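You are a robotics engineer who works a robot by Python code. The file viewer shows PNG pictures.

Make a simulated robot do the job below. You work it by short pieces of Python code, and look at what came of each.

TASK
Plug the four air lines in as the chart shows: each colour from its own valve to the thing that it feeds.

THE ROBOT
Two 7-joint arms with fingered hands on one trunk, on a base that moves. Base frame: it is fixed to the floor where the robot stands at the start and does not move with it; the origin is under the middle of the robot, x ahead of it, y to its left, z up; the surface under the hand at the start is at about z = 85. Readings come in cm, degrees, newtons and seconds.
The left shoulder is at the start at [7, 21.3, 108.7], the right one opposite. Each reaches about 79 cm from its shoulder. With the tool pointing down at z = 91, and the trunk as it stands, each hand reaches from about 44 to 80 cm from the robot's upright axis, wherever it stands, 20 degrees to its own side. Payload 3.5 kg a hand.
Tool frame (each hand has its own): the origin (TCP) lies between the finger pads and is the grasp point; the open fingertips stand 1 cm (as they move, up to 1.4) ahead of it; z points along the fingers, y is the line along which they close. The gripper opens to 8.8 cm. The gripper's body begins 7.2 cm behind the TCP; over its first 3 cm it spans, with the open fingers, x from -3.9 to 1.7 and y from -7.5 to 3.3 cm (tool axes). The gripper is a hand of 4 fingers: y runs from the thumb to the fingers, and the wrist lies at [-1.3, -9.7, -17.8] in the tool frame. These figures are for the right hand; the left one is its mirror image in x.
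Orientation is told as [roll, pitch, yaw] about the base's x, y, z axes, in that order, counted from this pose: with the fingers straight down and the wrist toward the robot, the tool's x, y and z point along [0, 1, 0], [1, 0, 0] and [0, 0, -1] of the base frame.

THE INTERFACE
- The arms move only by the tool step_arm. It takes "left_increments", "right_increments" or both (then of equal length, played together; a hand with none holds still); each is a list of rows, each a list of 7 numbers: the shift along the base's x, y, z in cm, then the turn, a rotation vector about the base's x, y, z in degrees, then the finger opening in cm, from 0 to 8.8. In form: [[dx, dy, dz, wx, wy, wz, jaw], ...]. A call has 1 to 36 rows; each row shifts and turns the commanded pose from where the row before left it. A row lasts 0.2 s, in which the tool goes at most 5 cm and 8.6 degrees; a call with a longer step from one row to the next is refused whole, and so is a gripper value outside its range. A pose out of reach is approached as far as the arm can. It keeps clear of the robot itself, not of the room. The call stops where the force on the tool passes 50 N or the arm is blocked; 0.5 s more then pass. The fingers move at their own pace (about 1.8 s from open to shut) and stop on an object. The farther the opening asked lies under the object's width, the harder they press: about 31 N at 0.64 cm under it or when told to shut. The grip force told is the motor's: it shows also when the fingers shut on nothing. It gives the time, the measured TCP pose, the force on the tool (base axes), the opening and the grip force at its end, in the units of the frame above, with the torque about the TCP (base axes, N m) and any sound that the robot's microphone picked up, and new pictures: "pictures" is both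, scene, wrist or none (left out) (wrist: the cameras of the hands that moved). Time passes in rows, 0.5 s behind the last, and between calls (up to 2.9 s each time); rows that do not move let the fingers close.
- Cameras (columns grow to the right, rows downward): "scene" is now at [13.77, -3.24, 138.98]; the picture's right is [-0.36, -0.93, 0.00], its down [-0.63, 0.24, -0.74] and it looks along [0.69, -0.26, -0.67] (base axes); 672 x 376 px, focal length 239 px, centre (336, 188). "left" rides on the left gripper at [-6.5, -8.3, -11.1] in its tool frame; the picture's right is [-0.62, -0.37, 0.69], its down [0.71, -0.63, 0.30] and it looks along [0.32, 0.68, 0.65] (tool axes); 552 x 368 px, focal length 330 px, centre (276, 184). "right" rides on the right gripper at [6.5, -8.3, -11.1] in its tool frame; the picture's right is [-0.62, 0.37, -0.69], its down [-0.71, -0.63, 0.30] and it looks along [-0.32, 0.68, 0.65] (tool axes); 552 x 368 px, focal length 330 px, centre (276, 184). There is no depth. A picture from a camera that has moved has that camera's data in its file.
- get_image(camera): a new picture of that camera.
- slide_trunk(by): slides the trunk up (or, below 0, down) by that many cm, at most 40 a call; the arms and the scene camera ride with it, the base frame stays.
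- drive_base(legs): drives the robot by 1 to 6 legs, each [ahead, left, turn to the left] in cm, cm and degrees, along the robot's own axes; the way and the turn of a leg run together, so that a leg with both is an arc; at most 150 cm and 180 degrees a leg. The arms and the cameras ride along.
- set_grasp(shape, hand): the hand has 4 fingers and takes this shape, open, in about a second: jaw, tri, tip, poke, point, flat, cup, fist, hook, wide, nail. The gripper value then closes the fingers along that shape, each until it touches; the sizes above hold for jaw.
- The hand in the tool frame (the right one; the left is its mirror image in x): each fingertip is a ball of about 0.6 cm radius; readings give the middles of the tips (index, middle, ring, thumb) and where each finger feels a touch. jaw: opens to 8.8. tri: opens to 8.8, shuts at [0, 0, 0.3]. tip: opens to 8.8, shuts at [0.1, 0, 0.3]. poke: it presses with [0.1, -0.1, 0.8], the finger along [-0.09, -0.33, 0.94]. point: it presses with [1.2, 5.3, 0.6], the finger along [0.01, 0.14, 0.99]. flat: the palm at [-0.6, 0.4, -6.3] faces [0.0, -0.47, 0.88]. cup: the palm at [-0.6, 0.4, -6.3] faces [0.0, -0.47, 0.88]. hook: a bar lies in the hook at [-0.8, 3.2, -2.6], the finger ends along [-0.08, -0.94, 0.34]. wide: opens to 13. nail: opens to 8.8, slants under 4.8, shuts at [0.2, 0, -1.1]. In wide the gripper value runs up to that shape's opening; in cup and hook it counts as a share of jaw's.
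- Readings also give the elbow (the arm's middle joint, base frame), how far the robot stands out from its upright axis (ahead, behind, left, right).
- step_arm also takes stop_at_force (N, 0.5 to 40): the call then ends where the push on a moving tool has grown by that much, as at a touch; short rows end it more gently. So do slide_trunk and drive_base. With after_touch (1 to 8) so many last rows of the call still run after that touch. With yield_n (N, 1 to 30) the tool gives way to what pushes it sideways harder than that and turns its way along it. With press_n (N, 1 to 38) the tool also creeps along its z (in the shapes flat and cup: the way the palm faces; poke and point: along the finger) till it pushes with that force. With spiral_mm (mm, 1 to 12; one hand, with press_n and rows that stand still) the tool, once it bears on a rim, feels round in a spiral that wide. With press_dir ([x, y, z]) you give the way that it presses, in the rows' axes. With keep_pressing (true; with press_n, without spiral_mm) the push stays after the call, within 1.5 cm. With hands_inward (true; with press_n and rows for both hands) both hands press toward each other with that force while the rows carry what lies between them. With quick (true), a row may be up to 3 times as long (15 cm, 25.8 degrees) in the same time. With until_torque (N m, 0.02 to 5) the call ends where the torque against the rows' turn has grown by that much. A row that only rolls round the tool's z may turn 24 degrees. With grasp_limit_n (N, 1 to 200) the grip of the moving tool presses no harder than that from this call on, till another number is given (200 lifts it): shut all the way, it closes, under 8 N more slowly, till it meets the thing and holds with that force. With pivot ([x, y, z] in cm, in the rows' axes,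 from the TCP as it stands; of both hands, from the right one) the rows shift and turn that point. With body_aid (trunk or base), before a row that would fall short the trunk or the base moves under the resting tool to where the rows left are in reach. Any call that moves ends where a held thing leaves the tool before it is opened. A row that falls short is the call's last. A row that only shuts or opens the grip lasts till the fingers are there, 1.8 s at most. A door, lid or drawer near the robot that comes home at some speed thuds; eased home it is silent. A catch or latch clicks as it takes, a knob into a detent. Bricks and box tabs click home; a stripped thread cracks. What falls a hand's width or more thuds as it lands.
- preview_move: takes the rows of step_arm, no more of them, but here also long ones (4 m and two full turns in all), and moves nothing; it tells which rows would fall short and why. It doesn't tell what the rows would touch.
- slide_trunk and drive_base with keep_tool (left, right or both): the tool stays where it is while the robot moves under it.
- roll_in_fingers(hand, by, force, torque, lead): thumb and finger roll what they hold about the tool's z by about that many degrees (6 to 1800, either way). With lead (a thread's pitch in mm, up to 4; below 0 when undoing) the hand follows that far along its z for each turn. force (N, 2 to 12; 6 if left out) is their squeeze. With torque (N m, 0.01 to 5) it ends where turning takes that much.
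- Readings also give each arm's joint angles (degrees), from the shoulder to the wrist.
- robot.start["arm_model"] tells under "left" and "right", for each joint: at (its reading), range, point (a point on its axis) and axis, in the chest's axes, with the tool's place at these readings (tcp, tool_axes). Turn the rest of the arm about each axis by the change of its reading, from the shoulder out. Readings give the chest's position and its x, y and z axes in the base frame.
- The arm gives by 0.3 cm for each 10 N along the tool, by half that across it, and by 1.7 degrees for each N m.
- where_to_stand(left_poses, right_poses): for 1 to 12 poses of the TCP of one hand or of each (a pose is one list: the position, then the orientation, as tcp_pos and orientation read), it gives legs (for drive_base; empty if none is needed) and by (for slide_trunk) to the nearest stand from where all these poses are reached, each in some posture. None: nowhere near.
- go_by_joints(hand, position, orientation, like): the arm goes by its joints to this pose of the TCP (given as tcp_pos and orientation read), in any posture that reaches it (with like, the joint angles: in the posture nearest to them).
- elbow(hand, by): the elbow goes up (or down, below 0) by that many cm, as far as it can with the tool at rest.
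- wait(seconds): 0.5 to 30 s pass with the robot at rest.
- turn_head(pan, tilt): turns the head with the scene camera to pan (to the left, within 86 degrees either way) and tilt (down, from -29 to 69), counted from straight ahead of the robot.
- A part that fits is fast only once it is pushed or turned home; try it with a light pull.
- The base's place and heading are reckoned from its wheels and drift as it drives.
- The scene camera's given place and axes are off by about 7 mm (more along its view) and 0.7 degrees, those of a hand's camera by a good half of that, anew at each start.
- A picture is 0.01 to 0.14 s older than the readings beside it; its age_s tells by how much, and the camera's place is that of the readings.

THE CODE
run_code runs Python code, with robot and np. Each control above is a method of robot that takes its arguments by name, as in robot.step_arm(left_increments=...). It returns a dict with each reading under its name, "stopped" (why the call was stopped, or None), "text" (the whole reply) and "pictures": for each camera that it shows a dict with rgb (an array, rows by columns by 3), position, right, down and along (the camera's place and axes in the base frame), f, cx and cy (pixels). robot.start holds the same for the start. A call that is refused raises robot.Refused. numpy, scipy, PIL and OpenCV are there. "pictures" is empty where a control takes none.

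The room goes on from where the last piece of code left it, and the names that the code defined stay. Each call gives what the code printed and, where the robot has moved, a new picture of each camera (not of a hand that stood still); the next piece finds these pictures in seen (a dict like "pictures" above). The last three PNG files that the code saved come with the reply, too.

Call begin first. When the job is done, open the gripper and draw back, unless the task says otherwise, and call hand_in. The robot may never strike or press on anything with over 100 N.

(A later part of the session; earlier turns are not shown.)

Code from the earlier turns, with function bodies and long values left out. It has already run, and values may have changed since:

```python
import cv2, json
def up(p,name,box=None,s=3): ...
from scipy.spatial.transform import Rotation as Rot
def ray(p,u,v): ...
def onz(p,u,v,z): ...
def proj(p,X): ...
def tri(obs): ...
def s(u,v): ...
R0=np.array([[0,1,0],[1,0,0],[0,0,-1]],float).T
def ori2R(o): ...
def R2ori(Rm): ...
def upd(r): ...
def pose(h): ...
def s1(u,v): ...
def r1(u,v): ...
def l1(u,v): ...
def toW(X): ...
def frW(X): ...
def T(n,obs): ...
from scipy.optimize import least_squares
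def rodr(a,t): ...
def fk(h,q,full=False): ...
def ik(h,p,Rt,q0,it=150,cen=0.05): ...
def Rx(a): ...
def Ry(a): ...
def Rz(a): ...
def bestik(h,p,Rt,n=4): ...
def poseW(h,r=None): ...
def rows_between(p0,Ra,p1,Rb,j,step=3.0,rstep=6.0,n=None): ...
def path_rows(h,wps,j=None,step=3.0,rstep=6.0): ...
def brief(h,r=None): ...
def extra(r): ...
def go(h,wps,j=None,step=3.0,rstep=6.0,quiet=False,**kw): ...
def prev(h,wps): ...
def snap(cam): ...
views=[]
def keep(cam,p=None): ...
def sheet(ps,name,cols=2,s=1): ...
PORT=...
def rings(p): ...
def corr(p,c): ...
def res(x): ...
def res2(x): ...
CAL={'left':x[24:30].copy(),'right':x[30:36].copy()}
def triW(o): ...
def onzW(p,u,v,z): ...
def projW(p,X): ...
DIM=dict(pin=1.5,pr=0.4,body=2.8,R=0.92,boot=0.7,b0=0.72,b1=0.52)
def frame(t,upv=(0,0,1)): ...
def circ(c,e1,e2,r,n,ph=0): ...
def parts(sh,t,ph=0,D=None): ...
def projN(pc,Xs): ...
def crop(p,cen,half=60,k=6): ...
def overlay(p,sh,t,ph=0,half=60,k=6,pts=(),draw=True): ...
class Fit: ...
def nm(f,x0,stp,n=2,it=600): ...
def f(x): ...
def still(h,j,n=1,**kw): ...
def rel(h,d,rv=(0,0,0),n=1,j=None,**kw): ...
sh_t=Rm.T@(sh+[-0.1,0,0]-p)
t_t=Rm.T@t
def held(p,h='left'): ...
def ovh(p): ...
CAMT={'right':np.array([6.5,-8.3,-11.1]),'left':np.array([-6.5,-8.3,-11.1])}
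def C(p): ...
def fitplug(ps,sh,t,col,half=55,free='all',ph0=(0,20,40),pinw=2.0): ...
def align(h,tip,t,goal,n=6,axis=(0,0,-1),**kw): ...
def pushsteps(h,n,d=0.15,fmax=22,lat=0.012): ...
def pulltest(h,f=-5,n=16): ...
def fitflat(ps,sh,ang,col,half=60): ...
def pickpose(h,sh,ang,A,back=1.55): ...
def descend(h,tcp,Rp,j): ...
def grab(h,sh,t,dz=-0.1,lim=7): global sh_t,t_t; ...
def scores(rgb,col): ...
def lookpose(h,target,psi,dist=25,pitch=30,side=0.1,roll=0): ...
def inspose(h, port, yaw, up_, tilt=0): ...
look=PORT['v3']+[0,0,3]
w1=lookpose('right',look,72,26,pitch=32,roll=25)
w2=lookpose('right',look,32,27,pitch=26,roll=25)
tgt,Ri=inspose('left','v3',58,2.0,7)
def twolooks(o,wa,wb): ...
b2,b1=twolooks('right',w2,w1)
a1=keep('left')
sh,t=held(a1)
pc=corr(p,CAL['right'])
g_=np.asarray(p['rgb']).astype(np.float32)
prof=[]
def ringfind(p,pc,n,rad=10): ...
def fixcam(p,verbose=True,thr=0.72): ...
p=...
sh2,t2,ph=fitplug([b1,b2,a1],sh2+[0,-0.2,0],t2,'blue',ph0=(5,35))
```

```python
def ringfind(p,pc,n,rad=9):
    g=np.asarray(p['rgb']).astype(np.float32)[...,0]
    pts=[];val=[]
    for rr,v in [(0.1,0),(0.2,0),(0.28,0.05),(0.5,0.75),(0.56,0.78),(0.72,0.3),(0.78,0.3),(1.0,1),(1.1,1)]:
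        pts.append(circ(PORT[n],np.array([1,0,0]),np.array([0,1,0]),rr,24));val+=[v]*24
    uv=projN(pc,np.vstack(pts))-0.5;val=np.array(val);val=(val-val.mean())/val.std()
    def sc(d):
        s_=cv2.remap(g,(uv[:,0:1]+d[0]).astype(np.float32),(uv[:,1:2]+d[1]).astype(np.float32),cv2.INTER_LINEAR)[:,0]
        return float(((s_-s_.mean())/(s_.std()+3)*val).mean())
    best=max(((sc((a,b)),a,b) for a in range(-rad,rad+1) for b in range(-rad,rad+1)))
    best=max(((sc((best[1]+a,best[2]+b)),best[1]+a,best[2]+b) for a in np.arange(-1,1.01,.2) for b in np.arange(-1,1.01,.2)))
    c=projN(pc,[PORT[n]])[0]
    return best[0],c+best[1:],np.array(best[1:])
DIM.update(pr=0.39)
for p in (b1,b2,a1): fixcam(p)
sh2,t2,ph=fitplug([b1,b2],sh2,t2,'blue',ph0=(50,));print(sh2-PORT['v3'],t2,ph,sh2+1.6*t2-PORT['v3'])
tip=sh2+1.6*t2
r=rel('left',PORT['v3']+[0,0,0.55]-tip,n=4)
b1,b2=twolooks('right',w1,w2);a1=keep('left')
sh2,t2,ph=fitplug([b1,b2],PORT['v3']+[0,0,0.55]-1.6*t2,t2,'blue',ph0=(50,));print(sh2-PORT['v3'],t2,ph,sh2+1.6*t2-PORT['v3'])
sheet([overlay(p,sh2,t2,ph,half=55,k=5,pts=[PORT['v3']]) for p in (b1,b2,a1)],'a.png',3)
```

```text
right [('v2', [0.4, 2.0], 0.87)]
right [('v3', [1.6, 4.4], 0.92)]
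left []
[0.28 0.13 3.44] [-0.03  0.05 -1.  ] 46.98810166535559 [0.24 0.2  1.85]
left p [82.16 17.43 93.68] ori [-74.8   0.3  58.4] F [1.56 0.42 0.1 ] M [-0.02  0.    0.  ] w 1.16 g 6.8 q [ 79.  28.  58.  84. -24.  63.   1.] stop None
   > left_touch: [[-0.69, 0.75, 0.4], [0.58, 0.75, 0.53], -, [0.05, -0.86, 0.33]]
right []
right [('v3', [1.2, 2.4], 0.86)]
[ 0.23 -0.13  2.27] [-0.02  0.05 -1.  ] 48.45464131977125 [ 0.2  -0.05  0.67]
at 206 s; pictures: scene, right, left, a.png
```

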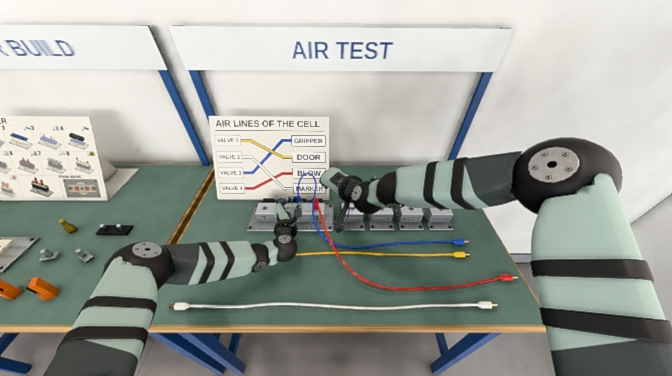

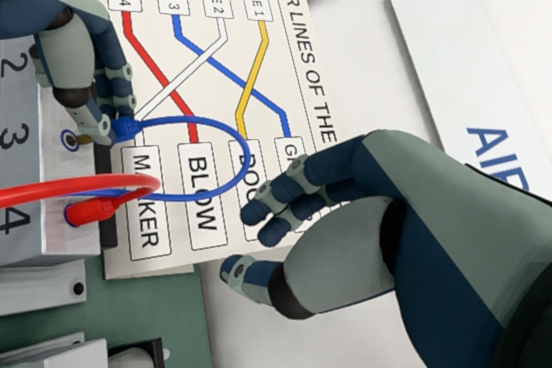

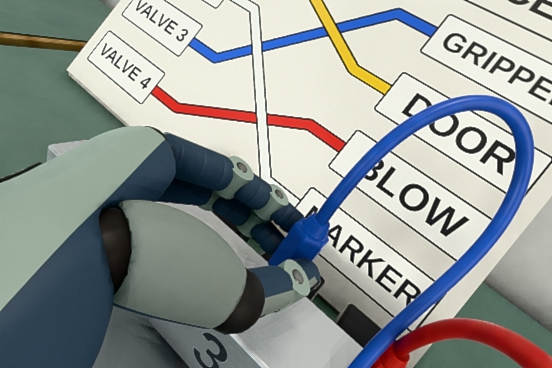

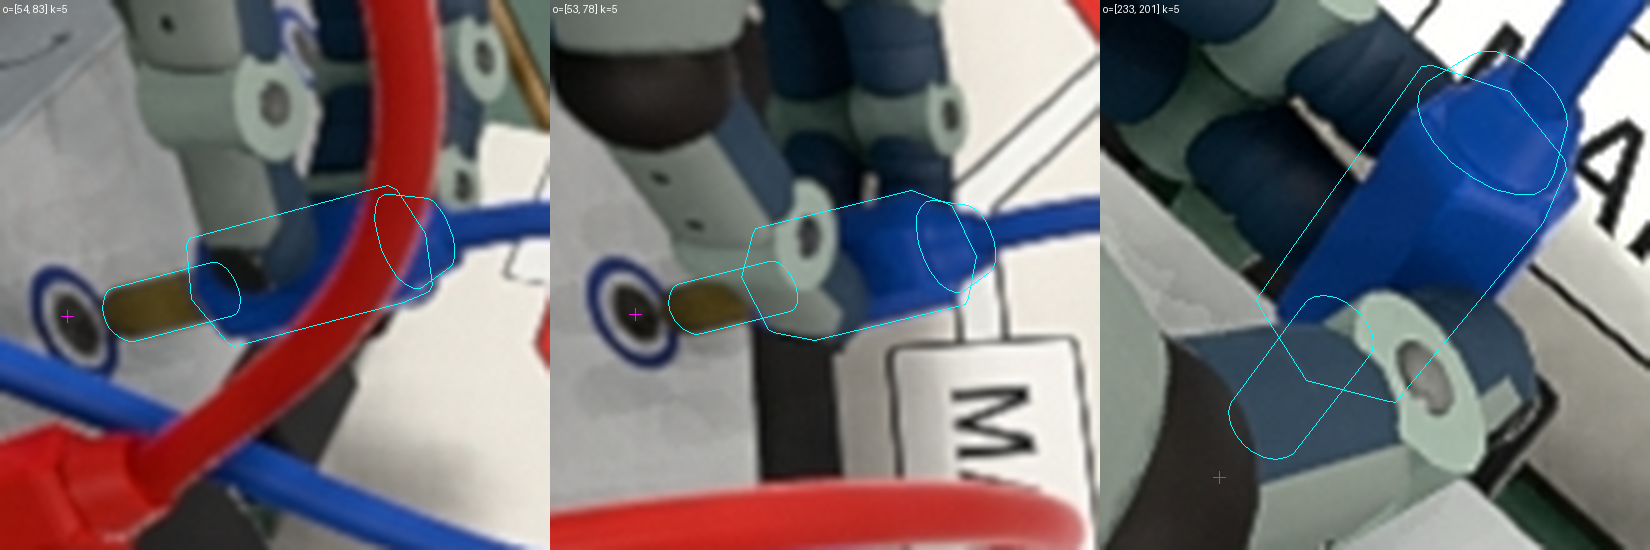

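```python
r=rel('left',[-0.13,0.03,-0.3],n=2)
r=pushsteps('left',10,d=0.17,fmax=3.2,lat=0.04)
extra(r)
b2=fixcam(keep('right'));a1=keep('left')
sheet([overlay(p,PORT['v3']+[0,0,0.8],[0,0,-1],ph,half=55,k=5,pts=[PORT['v3']]) for p in (b2,a1)],'a.png',2)
```

```text
left p [82.13 17.56 93.32] ori [-74.7   0.2  58.5] F [-0.69  1.44 -1.1 ] M [-0.    0.01  0.01] w 1.16 g 7.0 q [ 78.  28.  57.  83. -25.  63.   1.] stop None
   > left_touch: [[-0.66, 0.74, 0.32], [0.66, 0.66, 0.48], -, [-0.04, -0.83, 0.4]]
0 [82.13 17.54 93.22] [ 0.38 -0.02 -0.34] 1.16 7.7 [] 
1 [82.02 17.51 92.99] [-0.25  0.27 -0.19] 1.16 6.9 [] 
2 [82.24 17.61 92.82] [-0.09  0.74  0.18] 1.26 5.3 [] 
3 [82.18 17.71 92.72] [0.22 0.68 1.95] 1.06 4.7 [] 
4 [81.89 17.7  92.58] [-0.05  1.32  2.83] 1.11 4.9 [] 
5 [82.04 17.73 92.37] [-0.37  1.21  3.71] 1.09 5.5 [] 
   > left_mean force: [0.11, 1.26, 3.71]
   > left_touch: [[-0.71, 0.58, 0.51], [0.64, 0.68, 0.72], -, [-0.06, -0.61, 0.4]]
   > right_mean force: [0.03, -0.16, 0.12]
right [('v3', [1.2, 2.6], 0.74)]
at 212 s; pictures: scene, left, a.png
```

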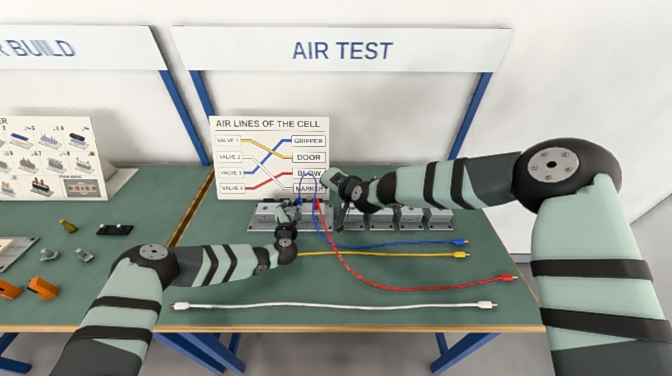

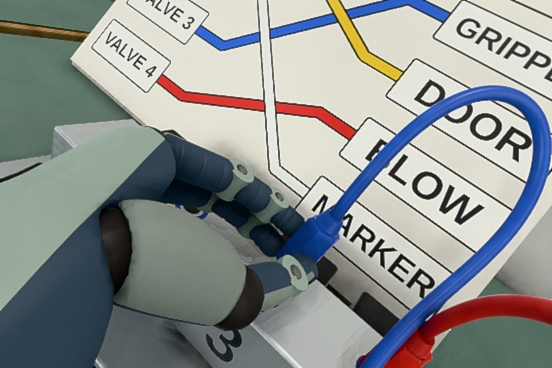

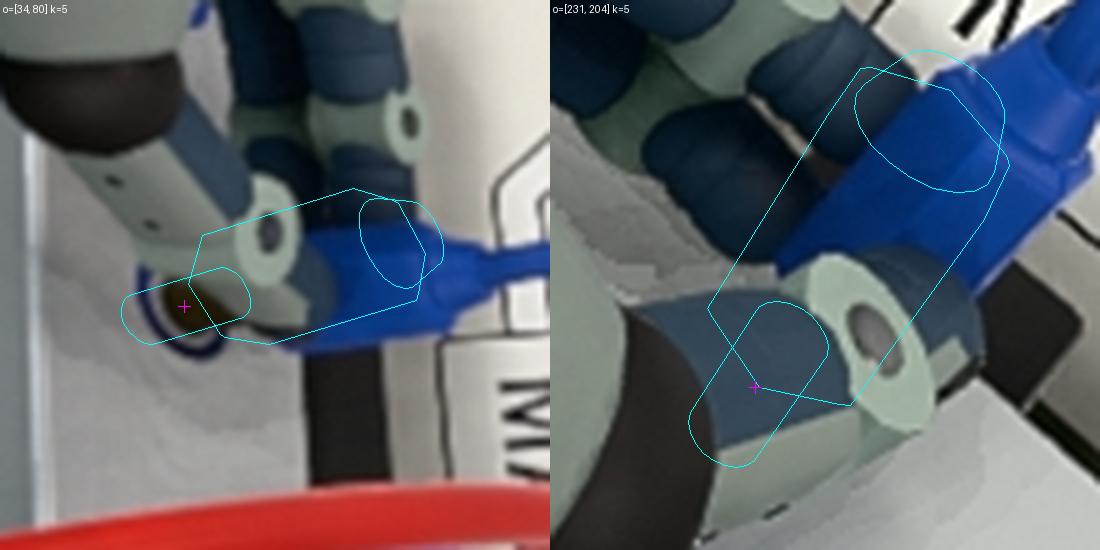

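```python
r=rel('left',[0,0,0.25],n=1)
b2,b1=twolooks('right',w2,w1);a1=keep('left')
t0_=np.array([-0.15,0.2,-1]);t0_/=np.linalg.norm(t0_)
sh2,t2,ph=fitplug([b1,b2,a1],PORT['v3']-1.5*t0_,t0_,'blue',ph0=(20,50));print(sh2-PORT['v3'],t2,ph,sh2+1.6*t2-PORT['v3'])
sheet([overlay(p,sh2,t2,ph,half=55,k=5,pts=[PORT['v3']]) for p in (b1,b2,a1)],'a.png',3)
```

```text
left p [81.96 17.54 92.51] ori [-74.8   0.3  58.5] F [-0.04  0.63  1.1 ] M [-0.01  0.02 -0.03] w 1.04 g 5.0 q [ 78.  27.  56.  82. -26.  62.   1.] stop None
   > left_touch: [[-0.71, 0.65, 0.46], [0.54, 0.66, 0.72], -, [-0.03, -0.59, 0.49]]
right [('v3', [2.2, 3.8], 0.74)]
right []
[ 0.47 -0.19  1.27] [-0.09  0.23 -0.97] 57.47286196318058 [ 0.33  0.18 -0.28]
at 216 s; pictures: scene, right, a.png
```

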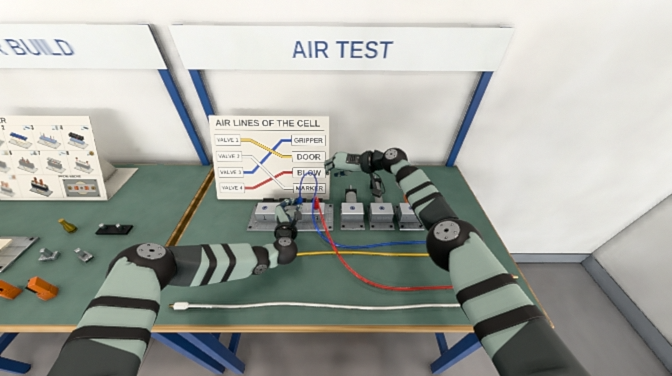

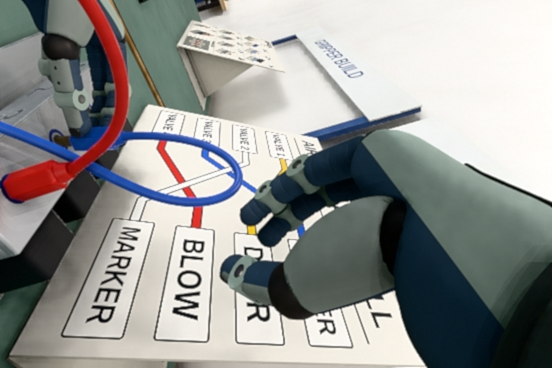

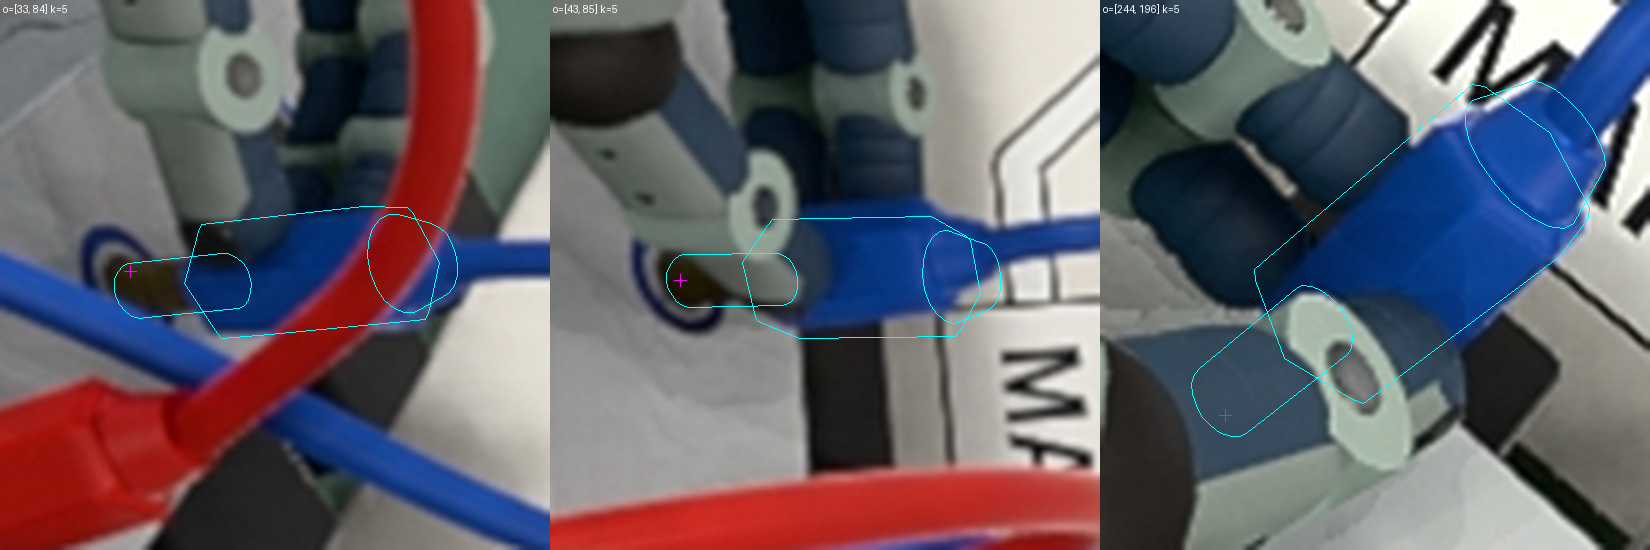

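```python
p,Rm=poseW('left')
r=rel('left',[-0.38,0.5,0.0],-Rm[:,1]*4,n=6)
b1=fixcam(keep('right'),thr=0.6);a1=keep('left')
sheet([overlay(p,PORT['v3']+[0,0,1.3],[0,0,-1],ph,half=55,k=6,pts=[PORT['v3']]) for p in (b1,a1)],'a.png',2)
```

```text
left p [81.73 17.85 92.57] ori [-77.3   0.4  58.5] F [-0.22  0.02  0.5 ] M [-0.01  0.03  0.01] w 0.6 g 7.2 q [ 78.  26.  52.  82. -31.  63.   2.] stop stopped in row 5 (left hand): the held thing left the tool; the commanded pose is now the measured one
   > stopped in row 5 (left hand): the held thing left the tool; the commanded pose is now the measured one
right [('v3', [-0.2, 3.0], 0.62)]
at 218 s; pictures: scene, left, a.png
```

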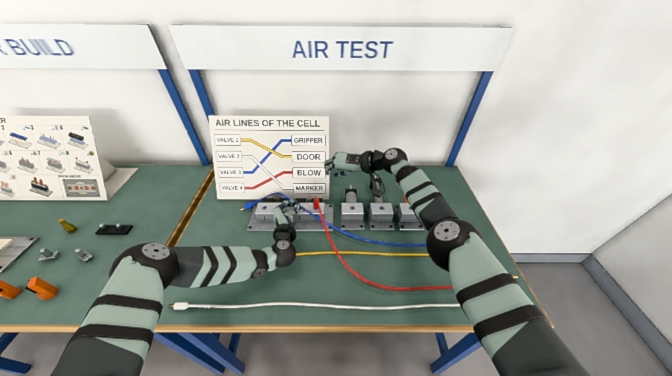

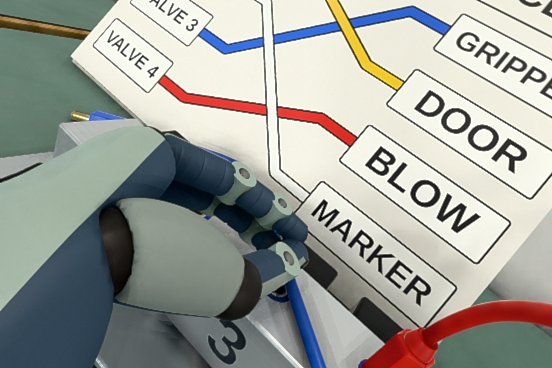

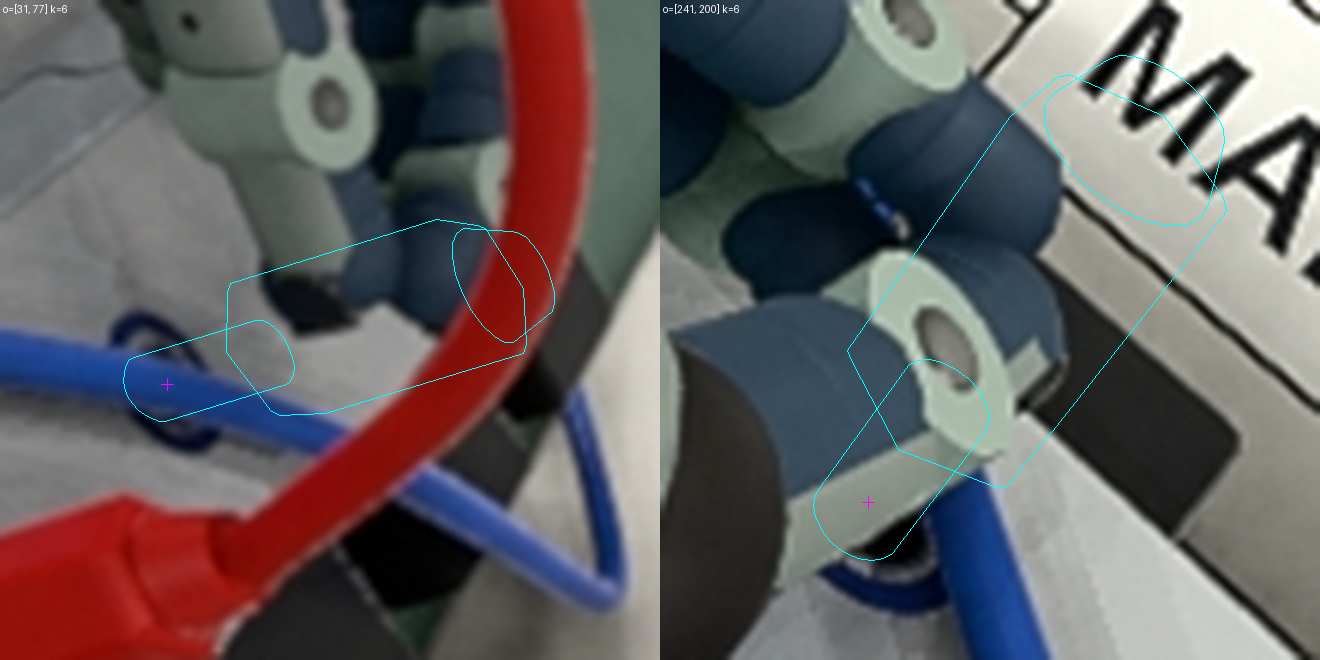

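```python
p,Rm=poseW('left')
r=rel('left',[-1.5,1,5],n=4,j=1.5)
go('right',[([76,-8,108],Rz(30)@Ry(-20)@R0)],quiet=True)
go('left',[([74,30,104],Rz(20)@Rx(-40)@R0),([78,42,102],R0)])
a=fixcam(keep('left'))
go('left',[([80,42,101],Rz(-30)@Rx(-15)@R0)])
b=fixcam(keep('left'))
sheet([a,b],'a.png',2,1.5)
```

```text
left p [80.27 18.73 97.36] ori [-77.3   0.4  58.5] F [ 0.47 -0.35  0.6 ] M [-0.01  0.01  0.01] w 1.49 g 0.1 q [ 85.  32.  53.  94. -30.  67.  -1.] stop None
left p [ 77.88  42.05 102.2 ] ori [ 0.1 -0.1 -0.2] F [ 0.07  0.35 -1.  ] M [-0.01  0.01  0.02] w 1.49 g 0.0 q [121.  44.  43.  73.  39.  -9. -56.] stop None
left [('v1', [0.8, 0.4], 0.92)]
left p [ 80.17  42.37 101.06] ori [-14.9   0.1 -30.2] F [-0.08  0.19 -0.7 ] M [-0.    0.01 -0.04] w 1.49 g 0.0 q [ 94.  29.  39.  12.   8. -73. -62.] stop None
left [('v1', [-2.4, 0.4], 0.94), ('v2', [-1.4, 0.2], 0.94), ('v3', [-2.0, 0.4], 0.78)]
at 228 s; pictures: scene, right, left, a.png
```

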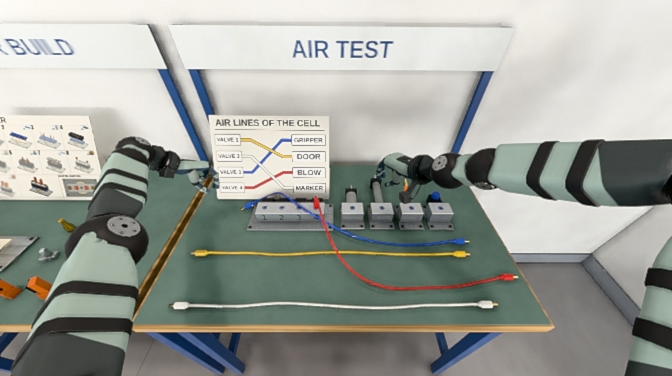

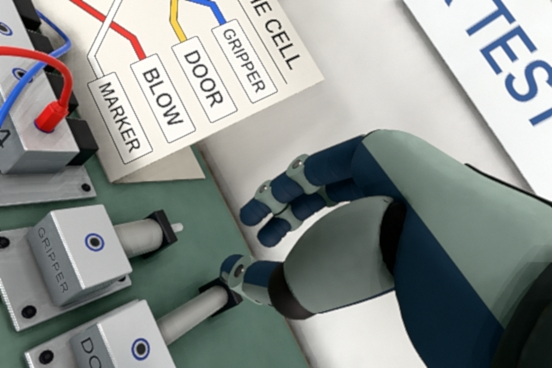

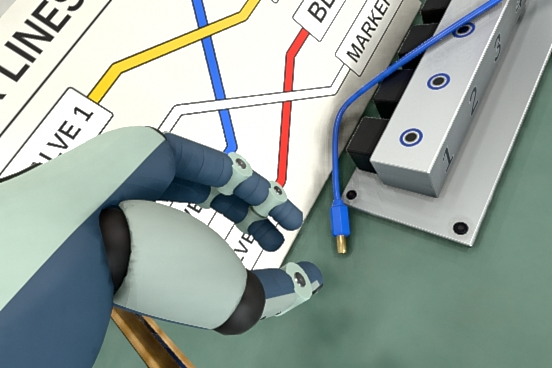

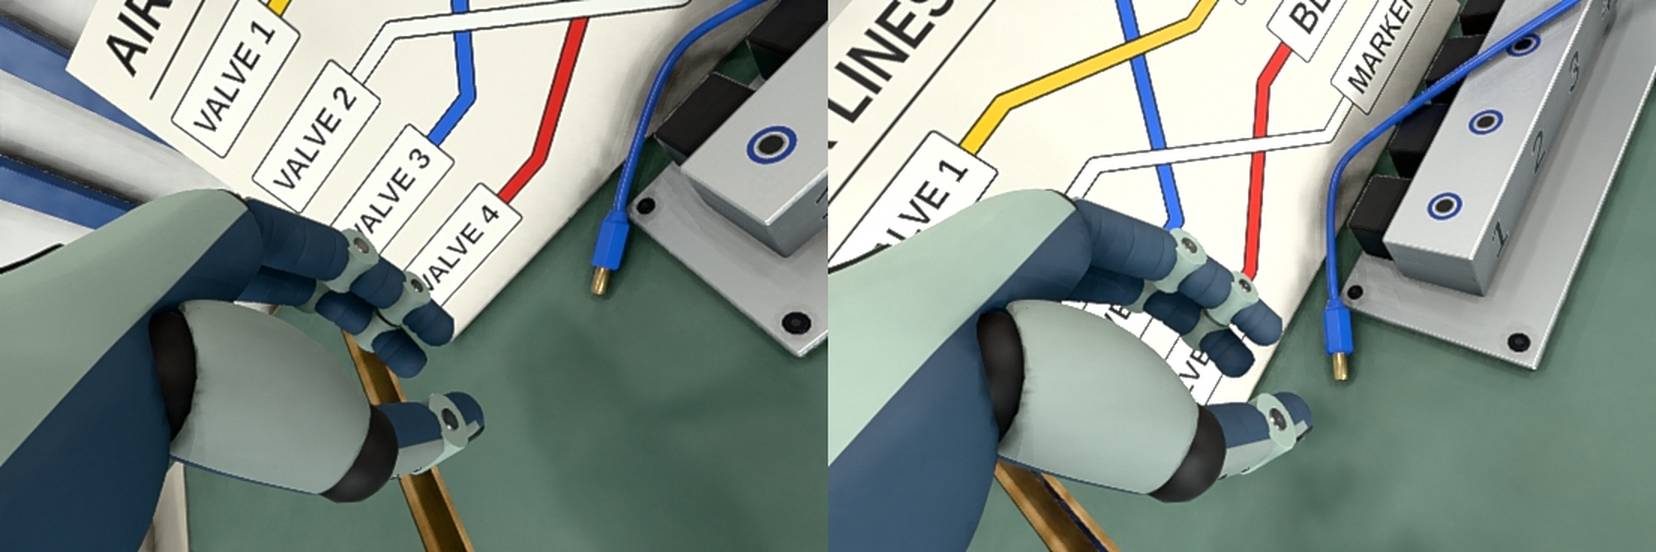

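```python
Xt,e=triW([(a,597/1.5,290/1.5),(b,(1341-828)/1.5,376/1.5)]);print(Xt,e)
Xb,e=triW([(a,620/1.5,213/1.5),(b,(1335-828)/1.5,300/1.5)]);print(Xb,e)
for u,v in [(455,340),(560,232),(620,175)]: print('chart foot',onzW(a,u/1.5,v/1.5,85))
go('left',[([72,44,103],R0),([55,48,96],R0)])
r=upd(robot.set_grasp(shape='nail',hand='left'));print(r['left_fingertips'])
r=still('left',2.8,2);print(r['left_fingertips'])
a=keep('left')
r=still('left',1.6,2);print(r['left_fingertips'])
b=keep('left')
r=still('left',2.8,2)
sheet([a,b],'a.png',2,1.5)
```

```text
[85.48 39.11 85.79] [[0.1, 0.1], [-0.1, -0.1]]
[87.67 34.97 86.62] [[-0.5, -0.6], [0.6, 0.4]]
chart foot [91.15 49.26 85.  ]
chart foot [91.   38.31 85.  ]
chart foot [90.68 33.19 85.  ]
left p [54.93 47.56 96.  ] ori [-0.1 -0.1  0.3] F [ 0.47 -0.35  0.7 ] M [ 0.04 -0.04 -0.02] w 1.49 g 0.0 q [146. 104.  45. 120.  69.  17. -75.] stop None
[[-0.02, 4.93, 0.23], [0.68, -0.4, -3.63], [2.08, -0.61, -4.61], [-0.08, -4.9, 0.23]]
left p [54.97 47.55 95.98] ori [-0.1 -0.1  0.3] F [ 0.09  0.58 -0.5 ] M [-0.03 -0.01  0.02] w 2.84 g 0.0 q [146. 104.  45. 120.  69.  17. -75.] stop None
   > left_mean force: [-0.07, -0.02, 0.03]
   > right_mean force: [0.05, 0.03, -0.08]
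[[-0.1, 2.01, -1.02], [0.71, -0.27, -4.04], [2.09, -0.56, -4.72], [-0.07, -1.95, -1.1]]
left p [54.97 47.55 95.98] ori [-0.1 -0.1  0.3] F [-0.74  0.24 -0.1 ] M [ 0.03 -0.01  0.  ] w 1.67 g 0.2 q [146. 104.  45. 120.  69.  17. -75.] stop None
   > left_mean force: [0.1, 0.12, -0.14]
   > right_mean force: [0.14, 0.12, 0.02]
[[-0.24, 1.4, -0.96], [0.75, -0.3, -3.93], [2.1, -0.59, -4.6], [-0.2, -1.52, -1.16]]
left p [54.97 47.55 95.98] ori [-0.2 -0.1  0.3] F [-0.17  0.69  0.7 ] M [0.04 0.04 0.02] w 2.8 g 0.1 q [146. 104.  45. 120.  69.  17. -75.] stop None
   > left_mean force: [-0.03, 0.01, 0.03]
   > right_mean force: [0.1, -0.25, 0.0]
at 237 s; pictures: scene, left, a.png
```

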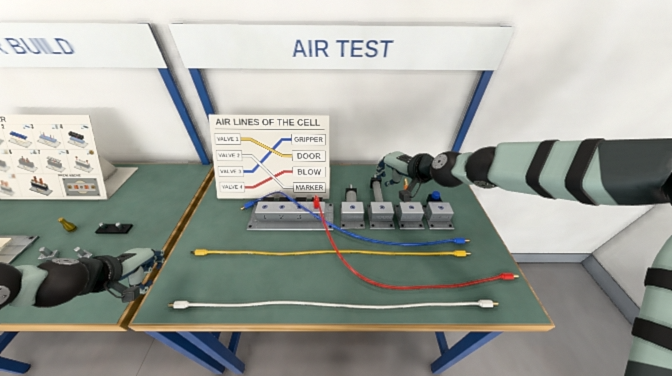

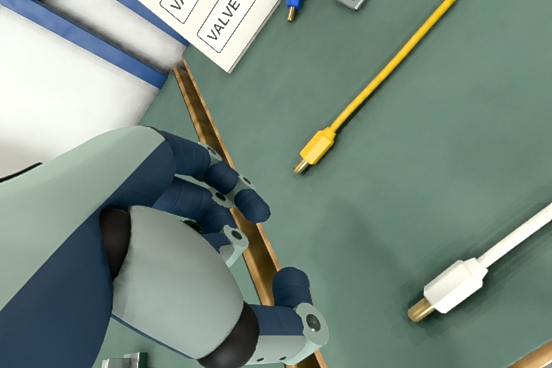

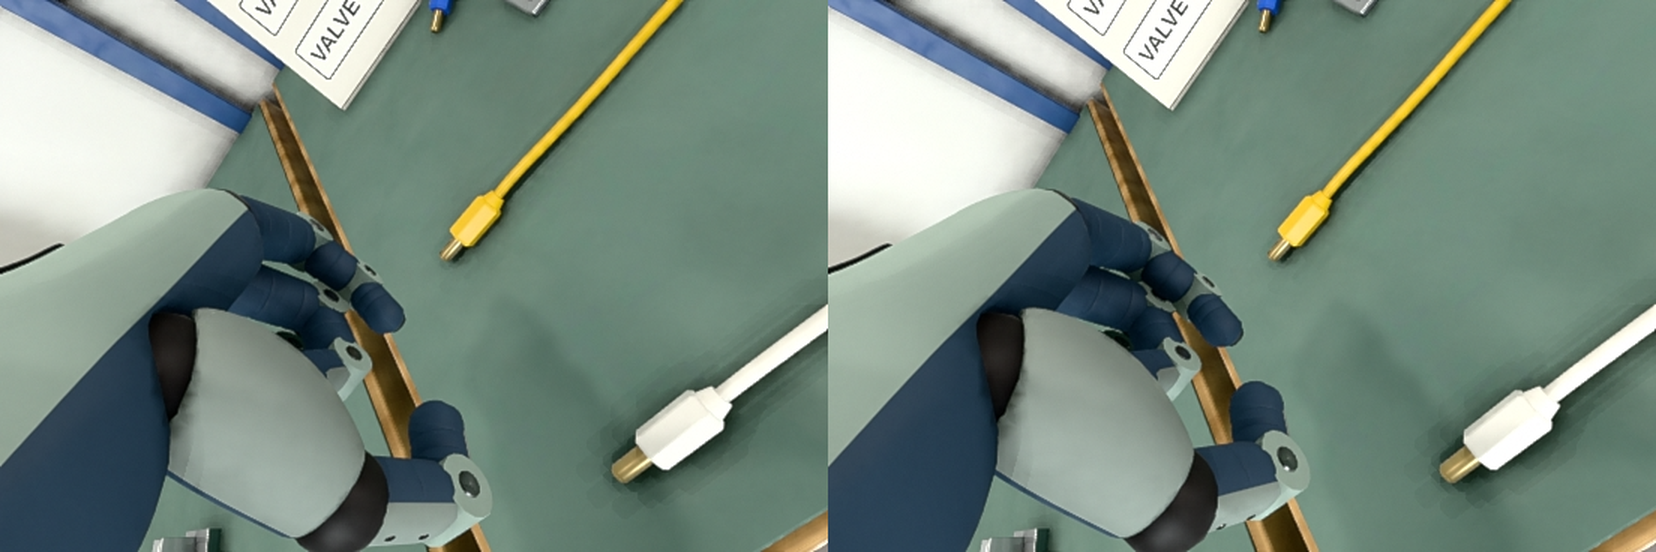

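```python
a=keep('left')
print(onzW(a,428,302,85.75))
A=30
go('left',[([53.5,45,92],Rx(A)@R0)])
b=keep('left')
X=onzW(a,428,302,85.75)
sh,t,ang=fitflat([a,b],X[:2],90,'white',half=70)
sheet([overlay(p,sh,t,half=70,k=5) for p in (a,b)],'a.png')
```

```text
[52.33 46.84 85.75]
left p [53.46 45.14 91.92] ori [30.1  0.3 -0. ] F [ 0.22 -0.02 -0.5 ] M [-0.04  0.04  0.01] w 2.81 g 0.0 q [129.  68.  30. 135.  65.  52. -42.] stop None
fit [52.18 46.5  85.75] 89.83461761889731
at 240 s; pictures: scene, left, a.png
```

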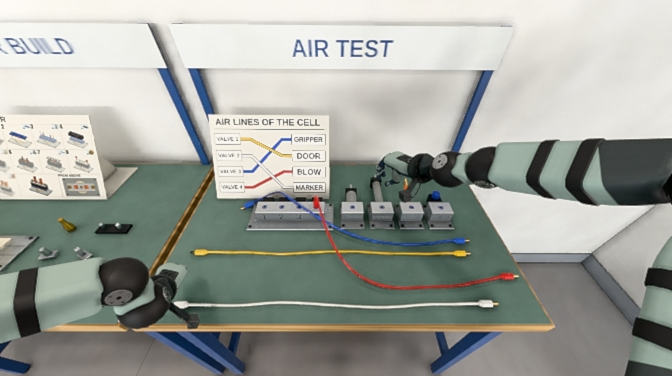

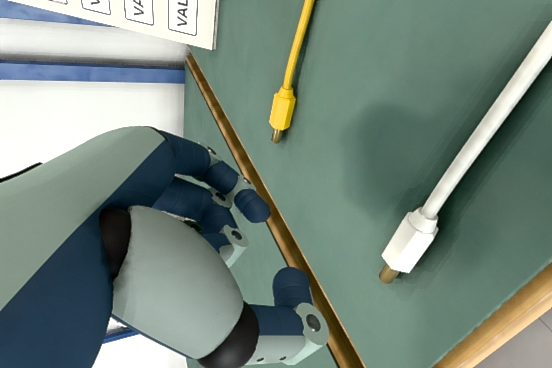

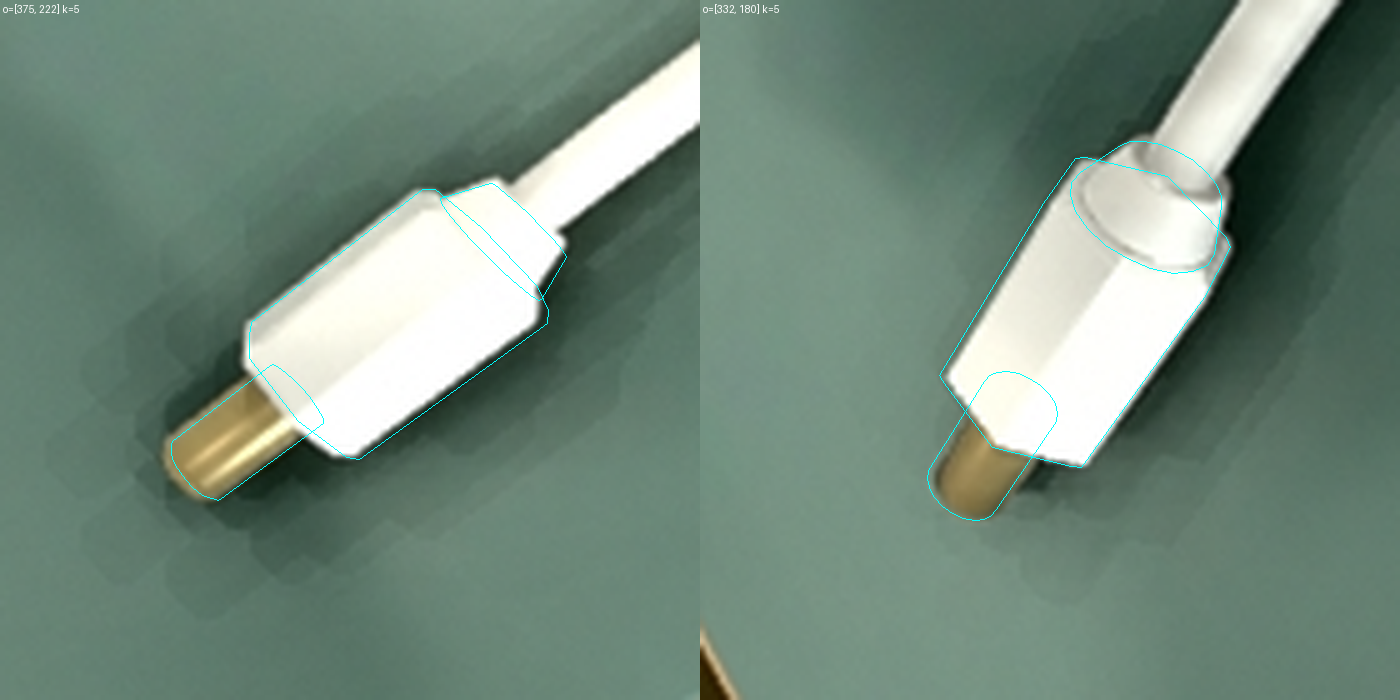

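```python
GP=np.array([-0.15,0,-1.05])
tcp,Rp=pickpose('left',sh,ang,A,back=1.45)
print(tcp)
def descend(h,tcp,Rp,j,z0=2.0,f=3):
    go(h,[(tcp+[0,0,z0],Rp)],j=j,quiet=True)
    r=go(h,[(tcp+[0,0,-0.7],Rp)],step=0.2,stop_at_force=f)
    p,Rm=poseW(h);print([p+Rm@np.array(f_) for f_ in np.array(r[h+'_fingertips'])[[0,3]]])
    return r
r=descend('left',tcp,Rp,3.0)
a=keep('left');sheet([overlay(a,sh,t,half=70,k=5)],'a.png',1)
```

```text
[52.17 45.71 84.92]
left p [52.17 45.67 84.91] ori [29.9 -0.2 -0.1] F [1.35 0.12 0.1 ] M [-0.03 -0.01  0.01] w 2.98 g 0.1 q [117.  72.  22. 129.  32.  63. -68.] stop stopped in row 13 (left hand): the force on the tool changed by as much as was asked; the commanded pose now lies on the row's line, as far along as the tool got
   > left_touch: [[-0.42, 1.72, -0.43], -, -, -]
   > stopped in row 13 (left hand): the force on the tool changed by as much as was asked; the commanded pose now lies on the row's line, as far along as the tool got
[array([54.28, 45.03, 85.81]), array([49.98, 45.01, 85.84])]
at 244 s; pictures: scene, left, a.png
```

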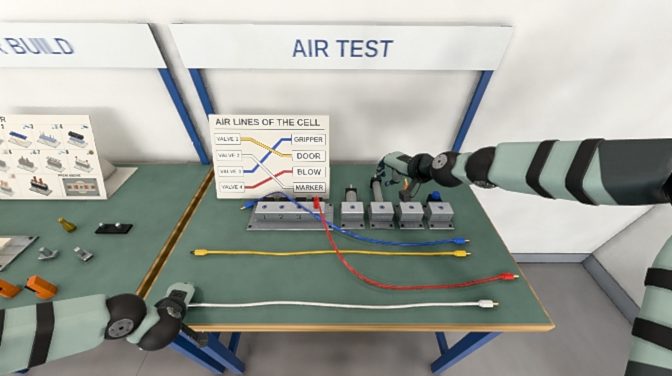

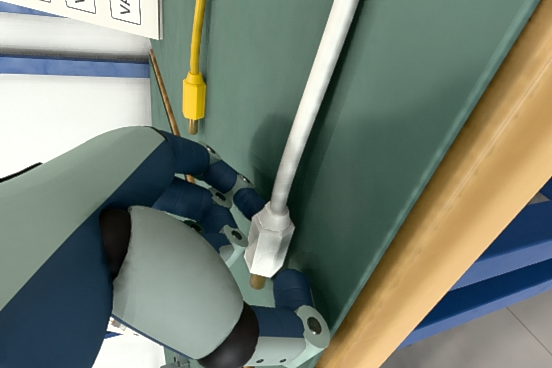

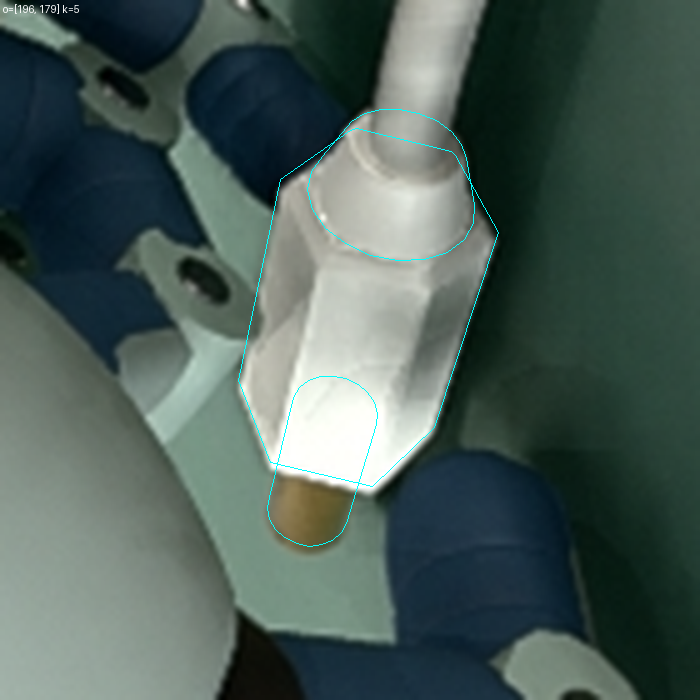

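```python
grab('left',sh,t,dz=-0.15,lim=7)
```

```text
left p [52.17 45.68 84.89] ori [29.9 -0.2  0. ] F [ 0.73 -0.46  1.8 ] M [-0.   -0.04  0.03] w 3.02 g 0.2 q [117.  72.  22. 129.  32.  63. -68.] stop None
   > left_touch: [[-0.36, 1.84, -0.42], -, -, -]
left p [52.25 45.62 84.95] ori [30.  -0.4 -0.1] F [2.26 0.27 3.  ] M [-0.01 -0.02  0.01] w 1.59 g 7.0 q [117.  72.  22. 129.  32.  63. -68.] stop None
   > left_mean force: [1.09, -0.28, 2.52]
   > left_touch: [[-0.39, 1.02, -0.5], -, -, [-0.22, -0.95, -1.11]]
   > right_mean force: [-0.11, 0.13, 0.19]
[[-0.22, 1.27, -1.0], [0.75, -0.3, -3.93], [2.1, -0.59, -4.6], [-0.21, -1.56, -1.27]]
[ 1.17 -0.1  -0.25] [0.87 0.   0.5 ]
left p [52.26 45.18 87.71] ori [29.9 -0.1 -0. ] F [-0.08  0.19 -0.2 ] M [ 0.   -0.01  0.02] w 1.13 g 2.7 q [122.  72.  26. 133.  51.  60. -54.] stop None
   > left_touch: [[-0.2, 0.67, -1.08], -, -, [-0.21, -0.91, -0.98]]
[[-0.14, 1.11, -1.03], [0.72, -0.35, -4.49], [2.03, -0.52, -5.17], [-0.26, -1.33, -1.12]]
left p [52.27 45.21 87.69] ori [29.9 -0.1 -0. ] F [-0.48 -0.95 -0.9 ] M [-0.04  0.01  0.02] w 1.07 g 3.7 q [122.  72.  26. 133.  51.  60. -54.] stop None
   > left_mean force: [0.03, -0.09, -0.21]
   > left_touch: [[-0.19, 0.74, -1.16], -, -, [-0.2, -0.84, -1.07]]
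   > right_mean force: [-0.05, 0.02, 0.0]
[[-0.29, 1.18, -1.04], [0.72, -0.35, -4.49], [2.11, -0.47, -5.07], [-0.19, -1.31, -1.11]]
at 254 s; pictures: scene, left, a.png
```

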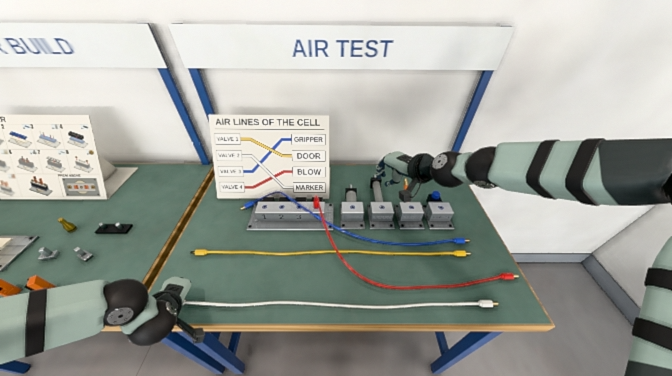

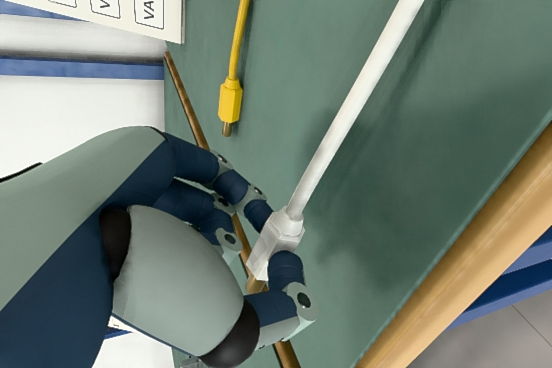

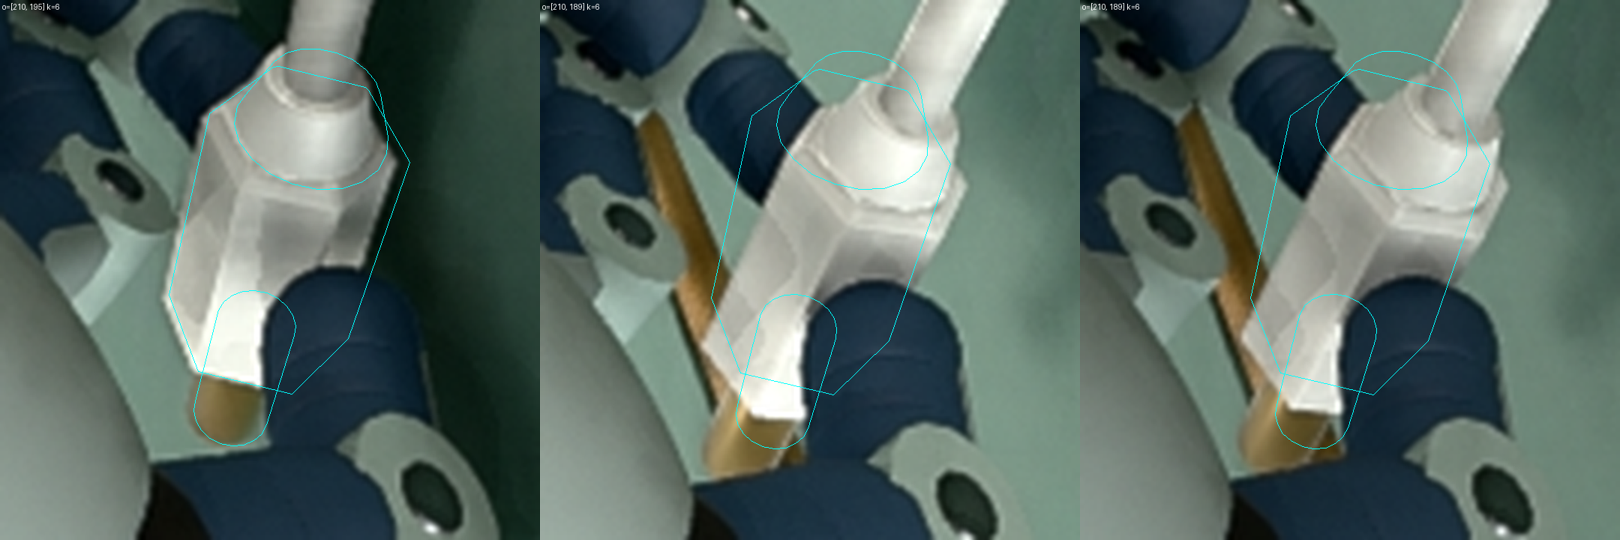

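```python
r=rel('left',[0,0.4,-2.7],n=10,stop_at_force=2)
r=still('left',3.2,2)
r=rel('left',[0,0,7],n=4)
go('left',[([58,46,97],Rx(10)@R0)],quiet=True)
r=upd(robot.set_grasp(shape='tri',hand='left'))
GP=np.array([0,-0.05,0.33])
go('left',[([72,42,99],R0),([80,41,95],Rz(10)@Ry(-15)@R0)],j=3.0)
a=fixcam(keep('left'))
go('left',[([82.5,37.5,95],Rz(28)@Ry(-15)@Rx(15)@R0)])
b=fixcam(keep('left'))
sheet([a,b],'a.png',2,1.5)
```

```text
left p [51.96 45.71 85.04] ori [29.9 -0.1 -0. ] F [-0.26  0.11  0.5 ] M [-0.05  0.02  0.  ] w 1.16 g 3.7 q [118.  73.  22. 130.  33.  63. -68.] stop stopped in row 10 (left hand): the force on the tool changed by as much as was asked; the commanded pose now lies on the row's line, as far along as the tool got
   > left_touch: [[-0.19, 0.71, -1.11], -, -, [-0.15, -1.0, -1.02]]
   > stopped in row 10 (left hand): the force on the tool changed by as much as was asked; the commanded pose now lies on the row's line, as far along as the tool got
left p [51.97 45.71 85.01] ori [29.9 -0.1 -0. ] F [ 0.07  0.35 -0.2 ] M [-0.01 -0.    0.02] w 3.13 g 0.0 q [118.  73.  22. 130.  33.  63. -68.] stop None
   > left_mean force: [0.17, 0.01, 0.34]
   > right_mean force: [-0.05, -0.03, -0.07]
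left p [52.15 45.84 92.11] ori [29.8 -0.1 -0. ] F [-0.32  1.06  0.6 ] M [-0.    0.01  0.  ] w 3.14 g 0.0 q [134.  74.  26. 137.  65.  54. -46.] stop None
left p [80.09 41.25 95.12] ori [ -0.1 -14.8   9.9] F [ 0.1 -0.5 -0.7] M [-0.03 -0.    0.01] w 3.04 g 0.1 q [111.  47.  42.  83.  23.  20. -46.] stop None
left []
left p [82.44 37.26 94.8 ] ori [ 15.1 -15.1  28.2] F [0.85 0.02 0.7 ] M [-0.   -0.02 -0.01] w 3.05 g 0.1 q [101.  19.  50.  60.  60.  27. -22.] stop None
left []
at 266 s; pictures: scene, left, a.png
```

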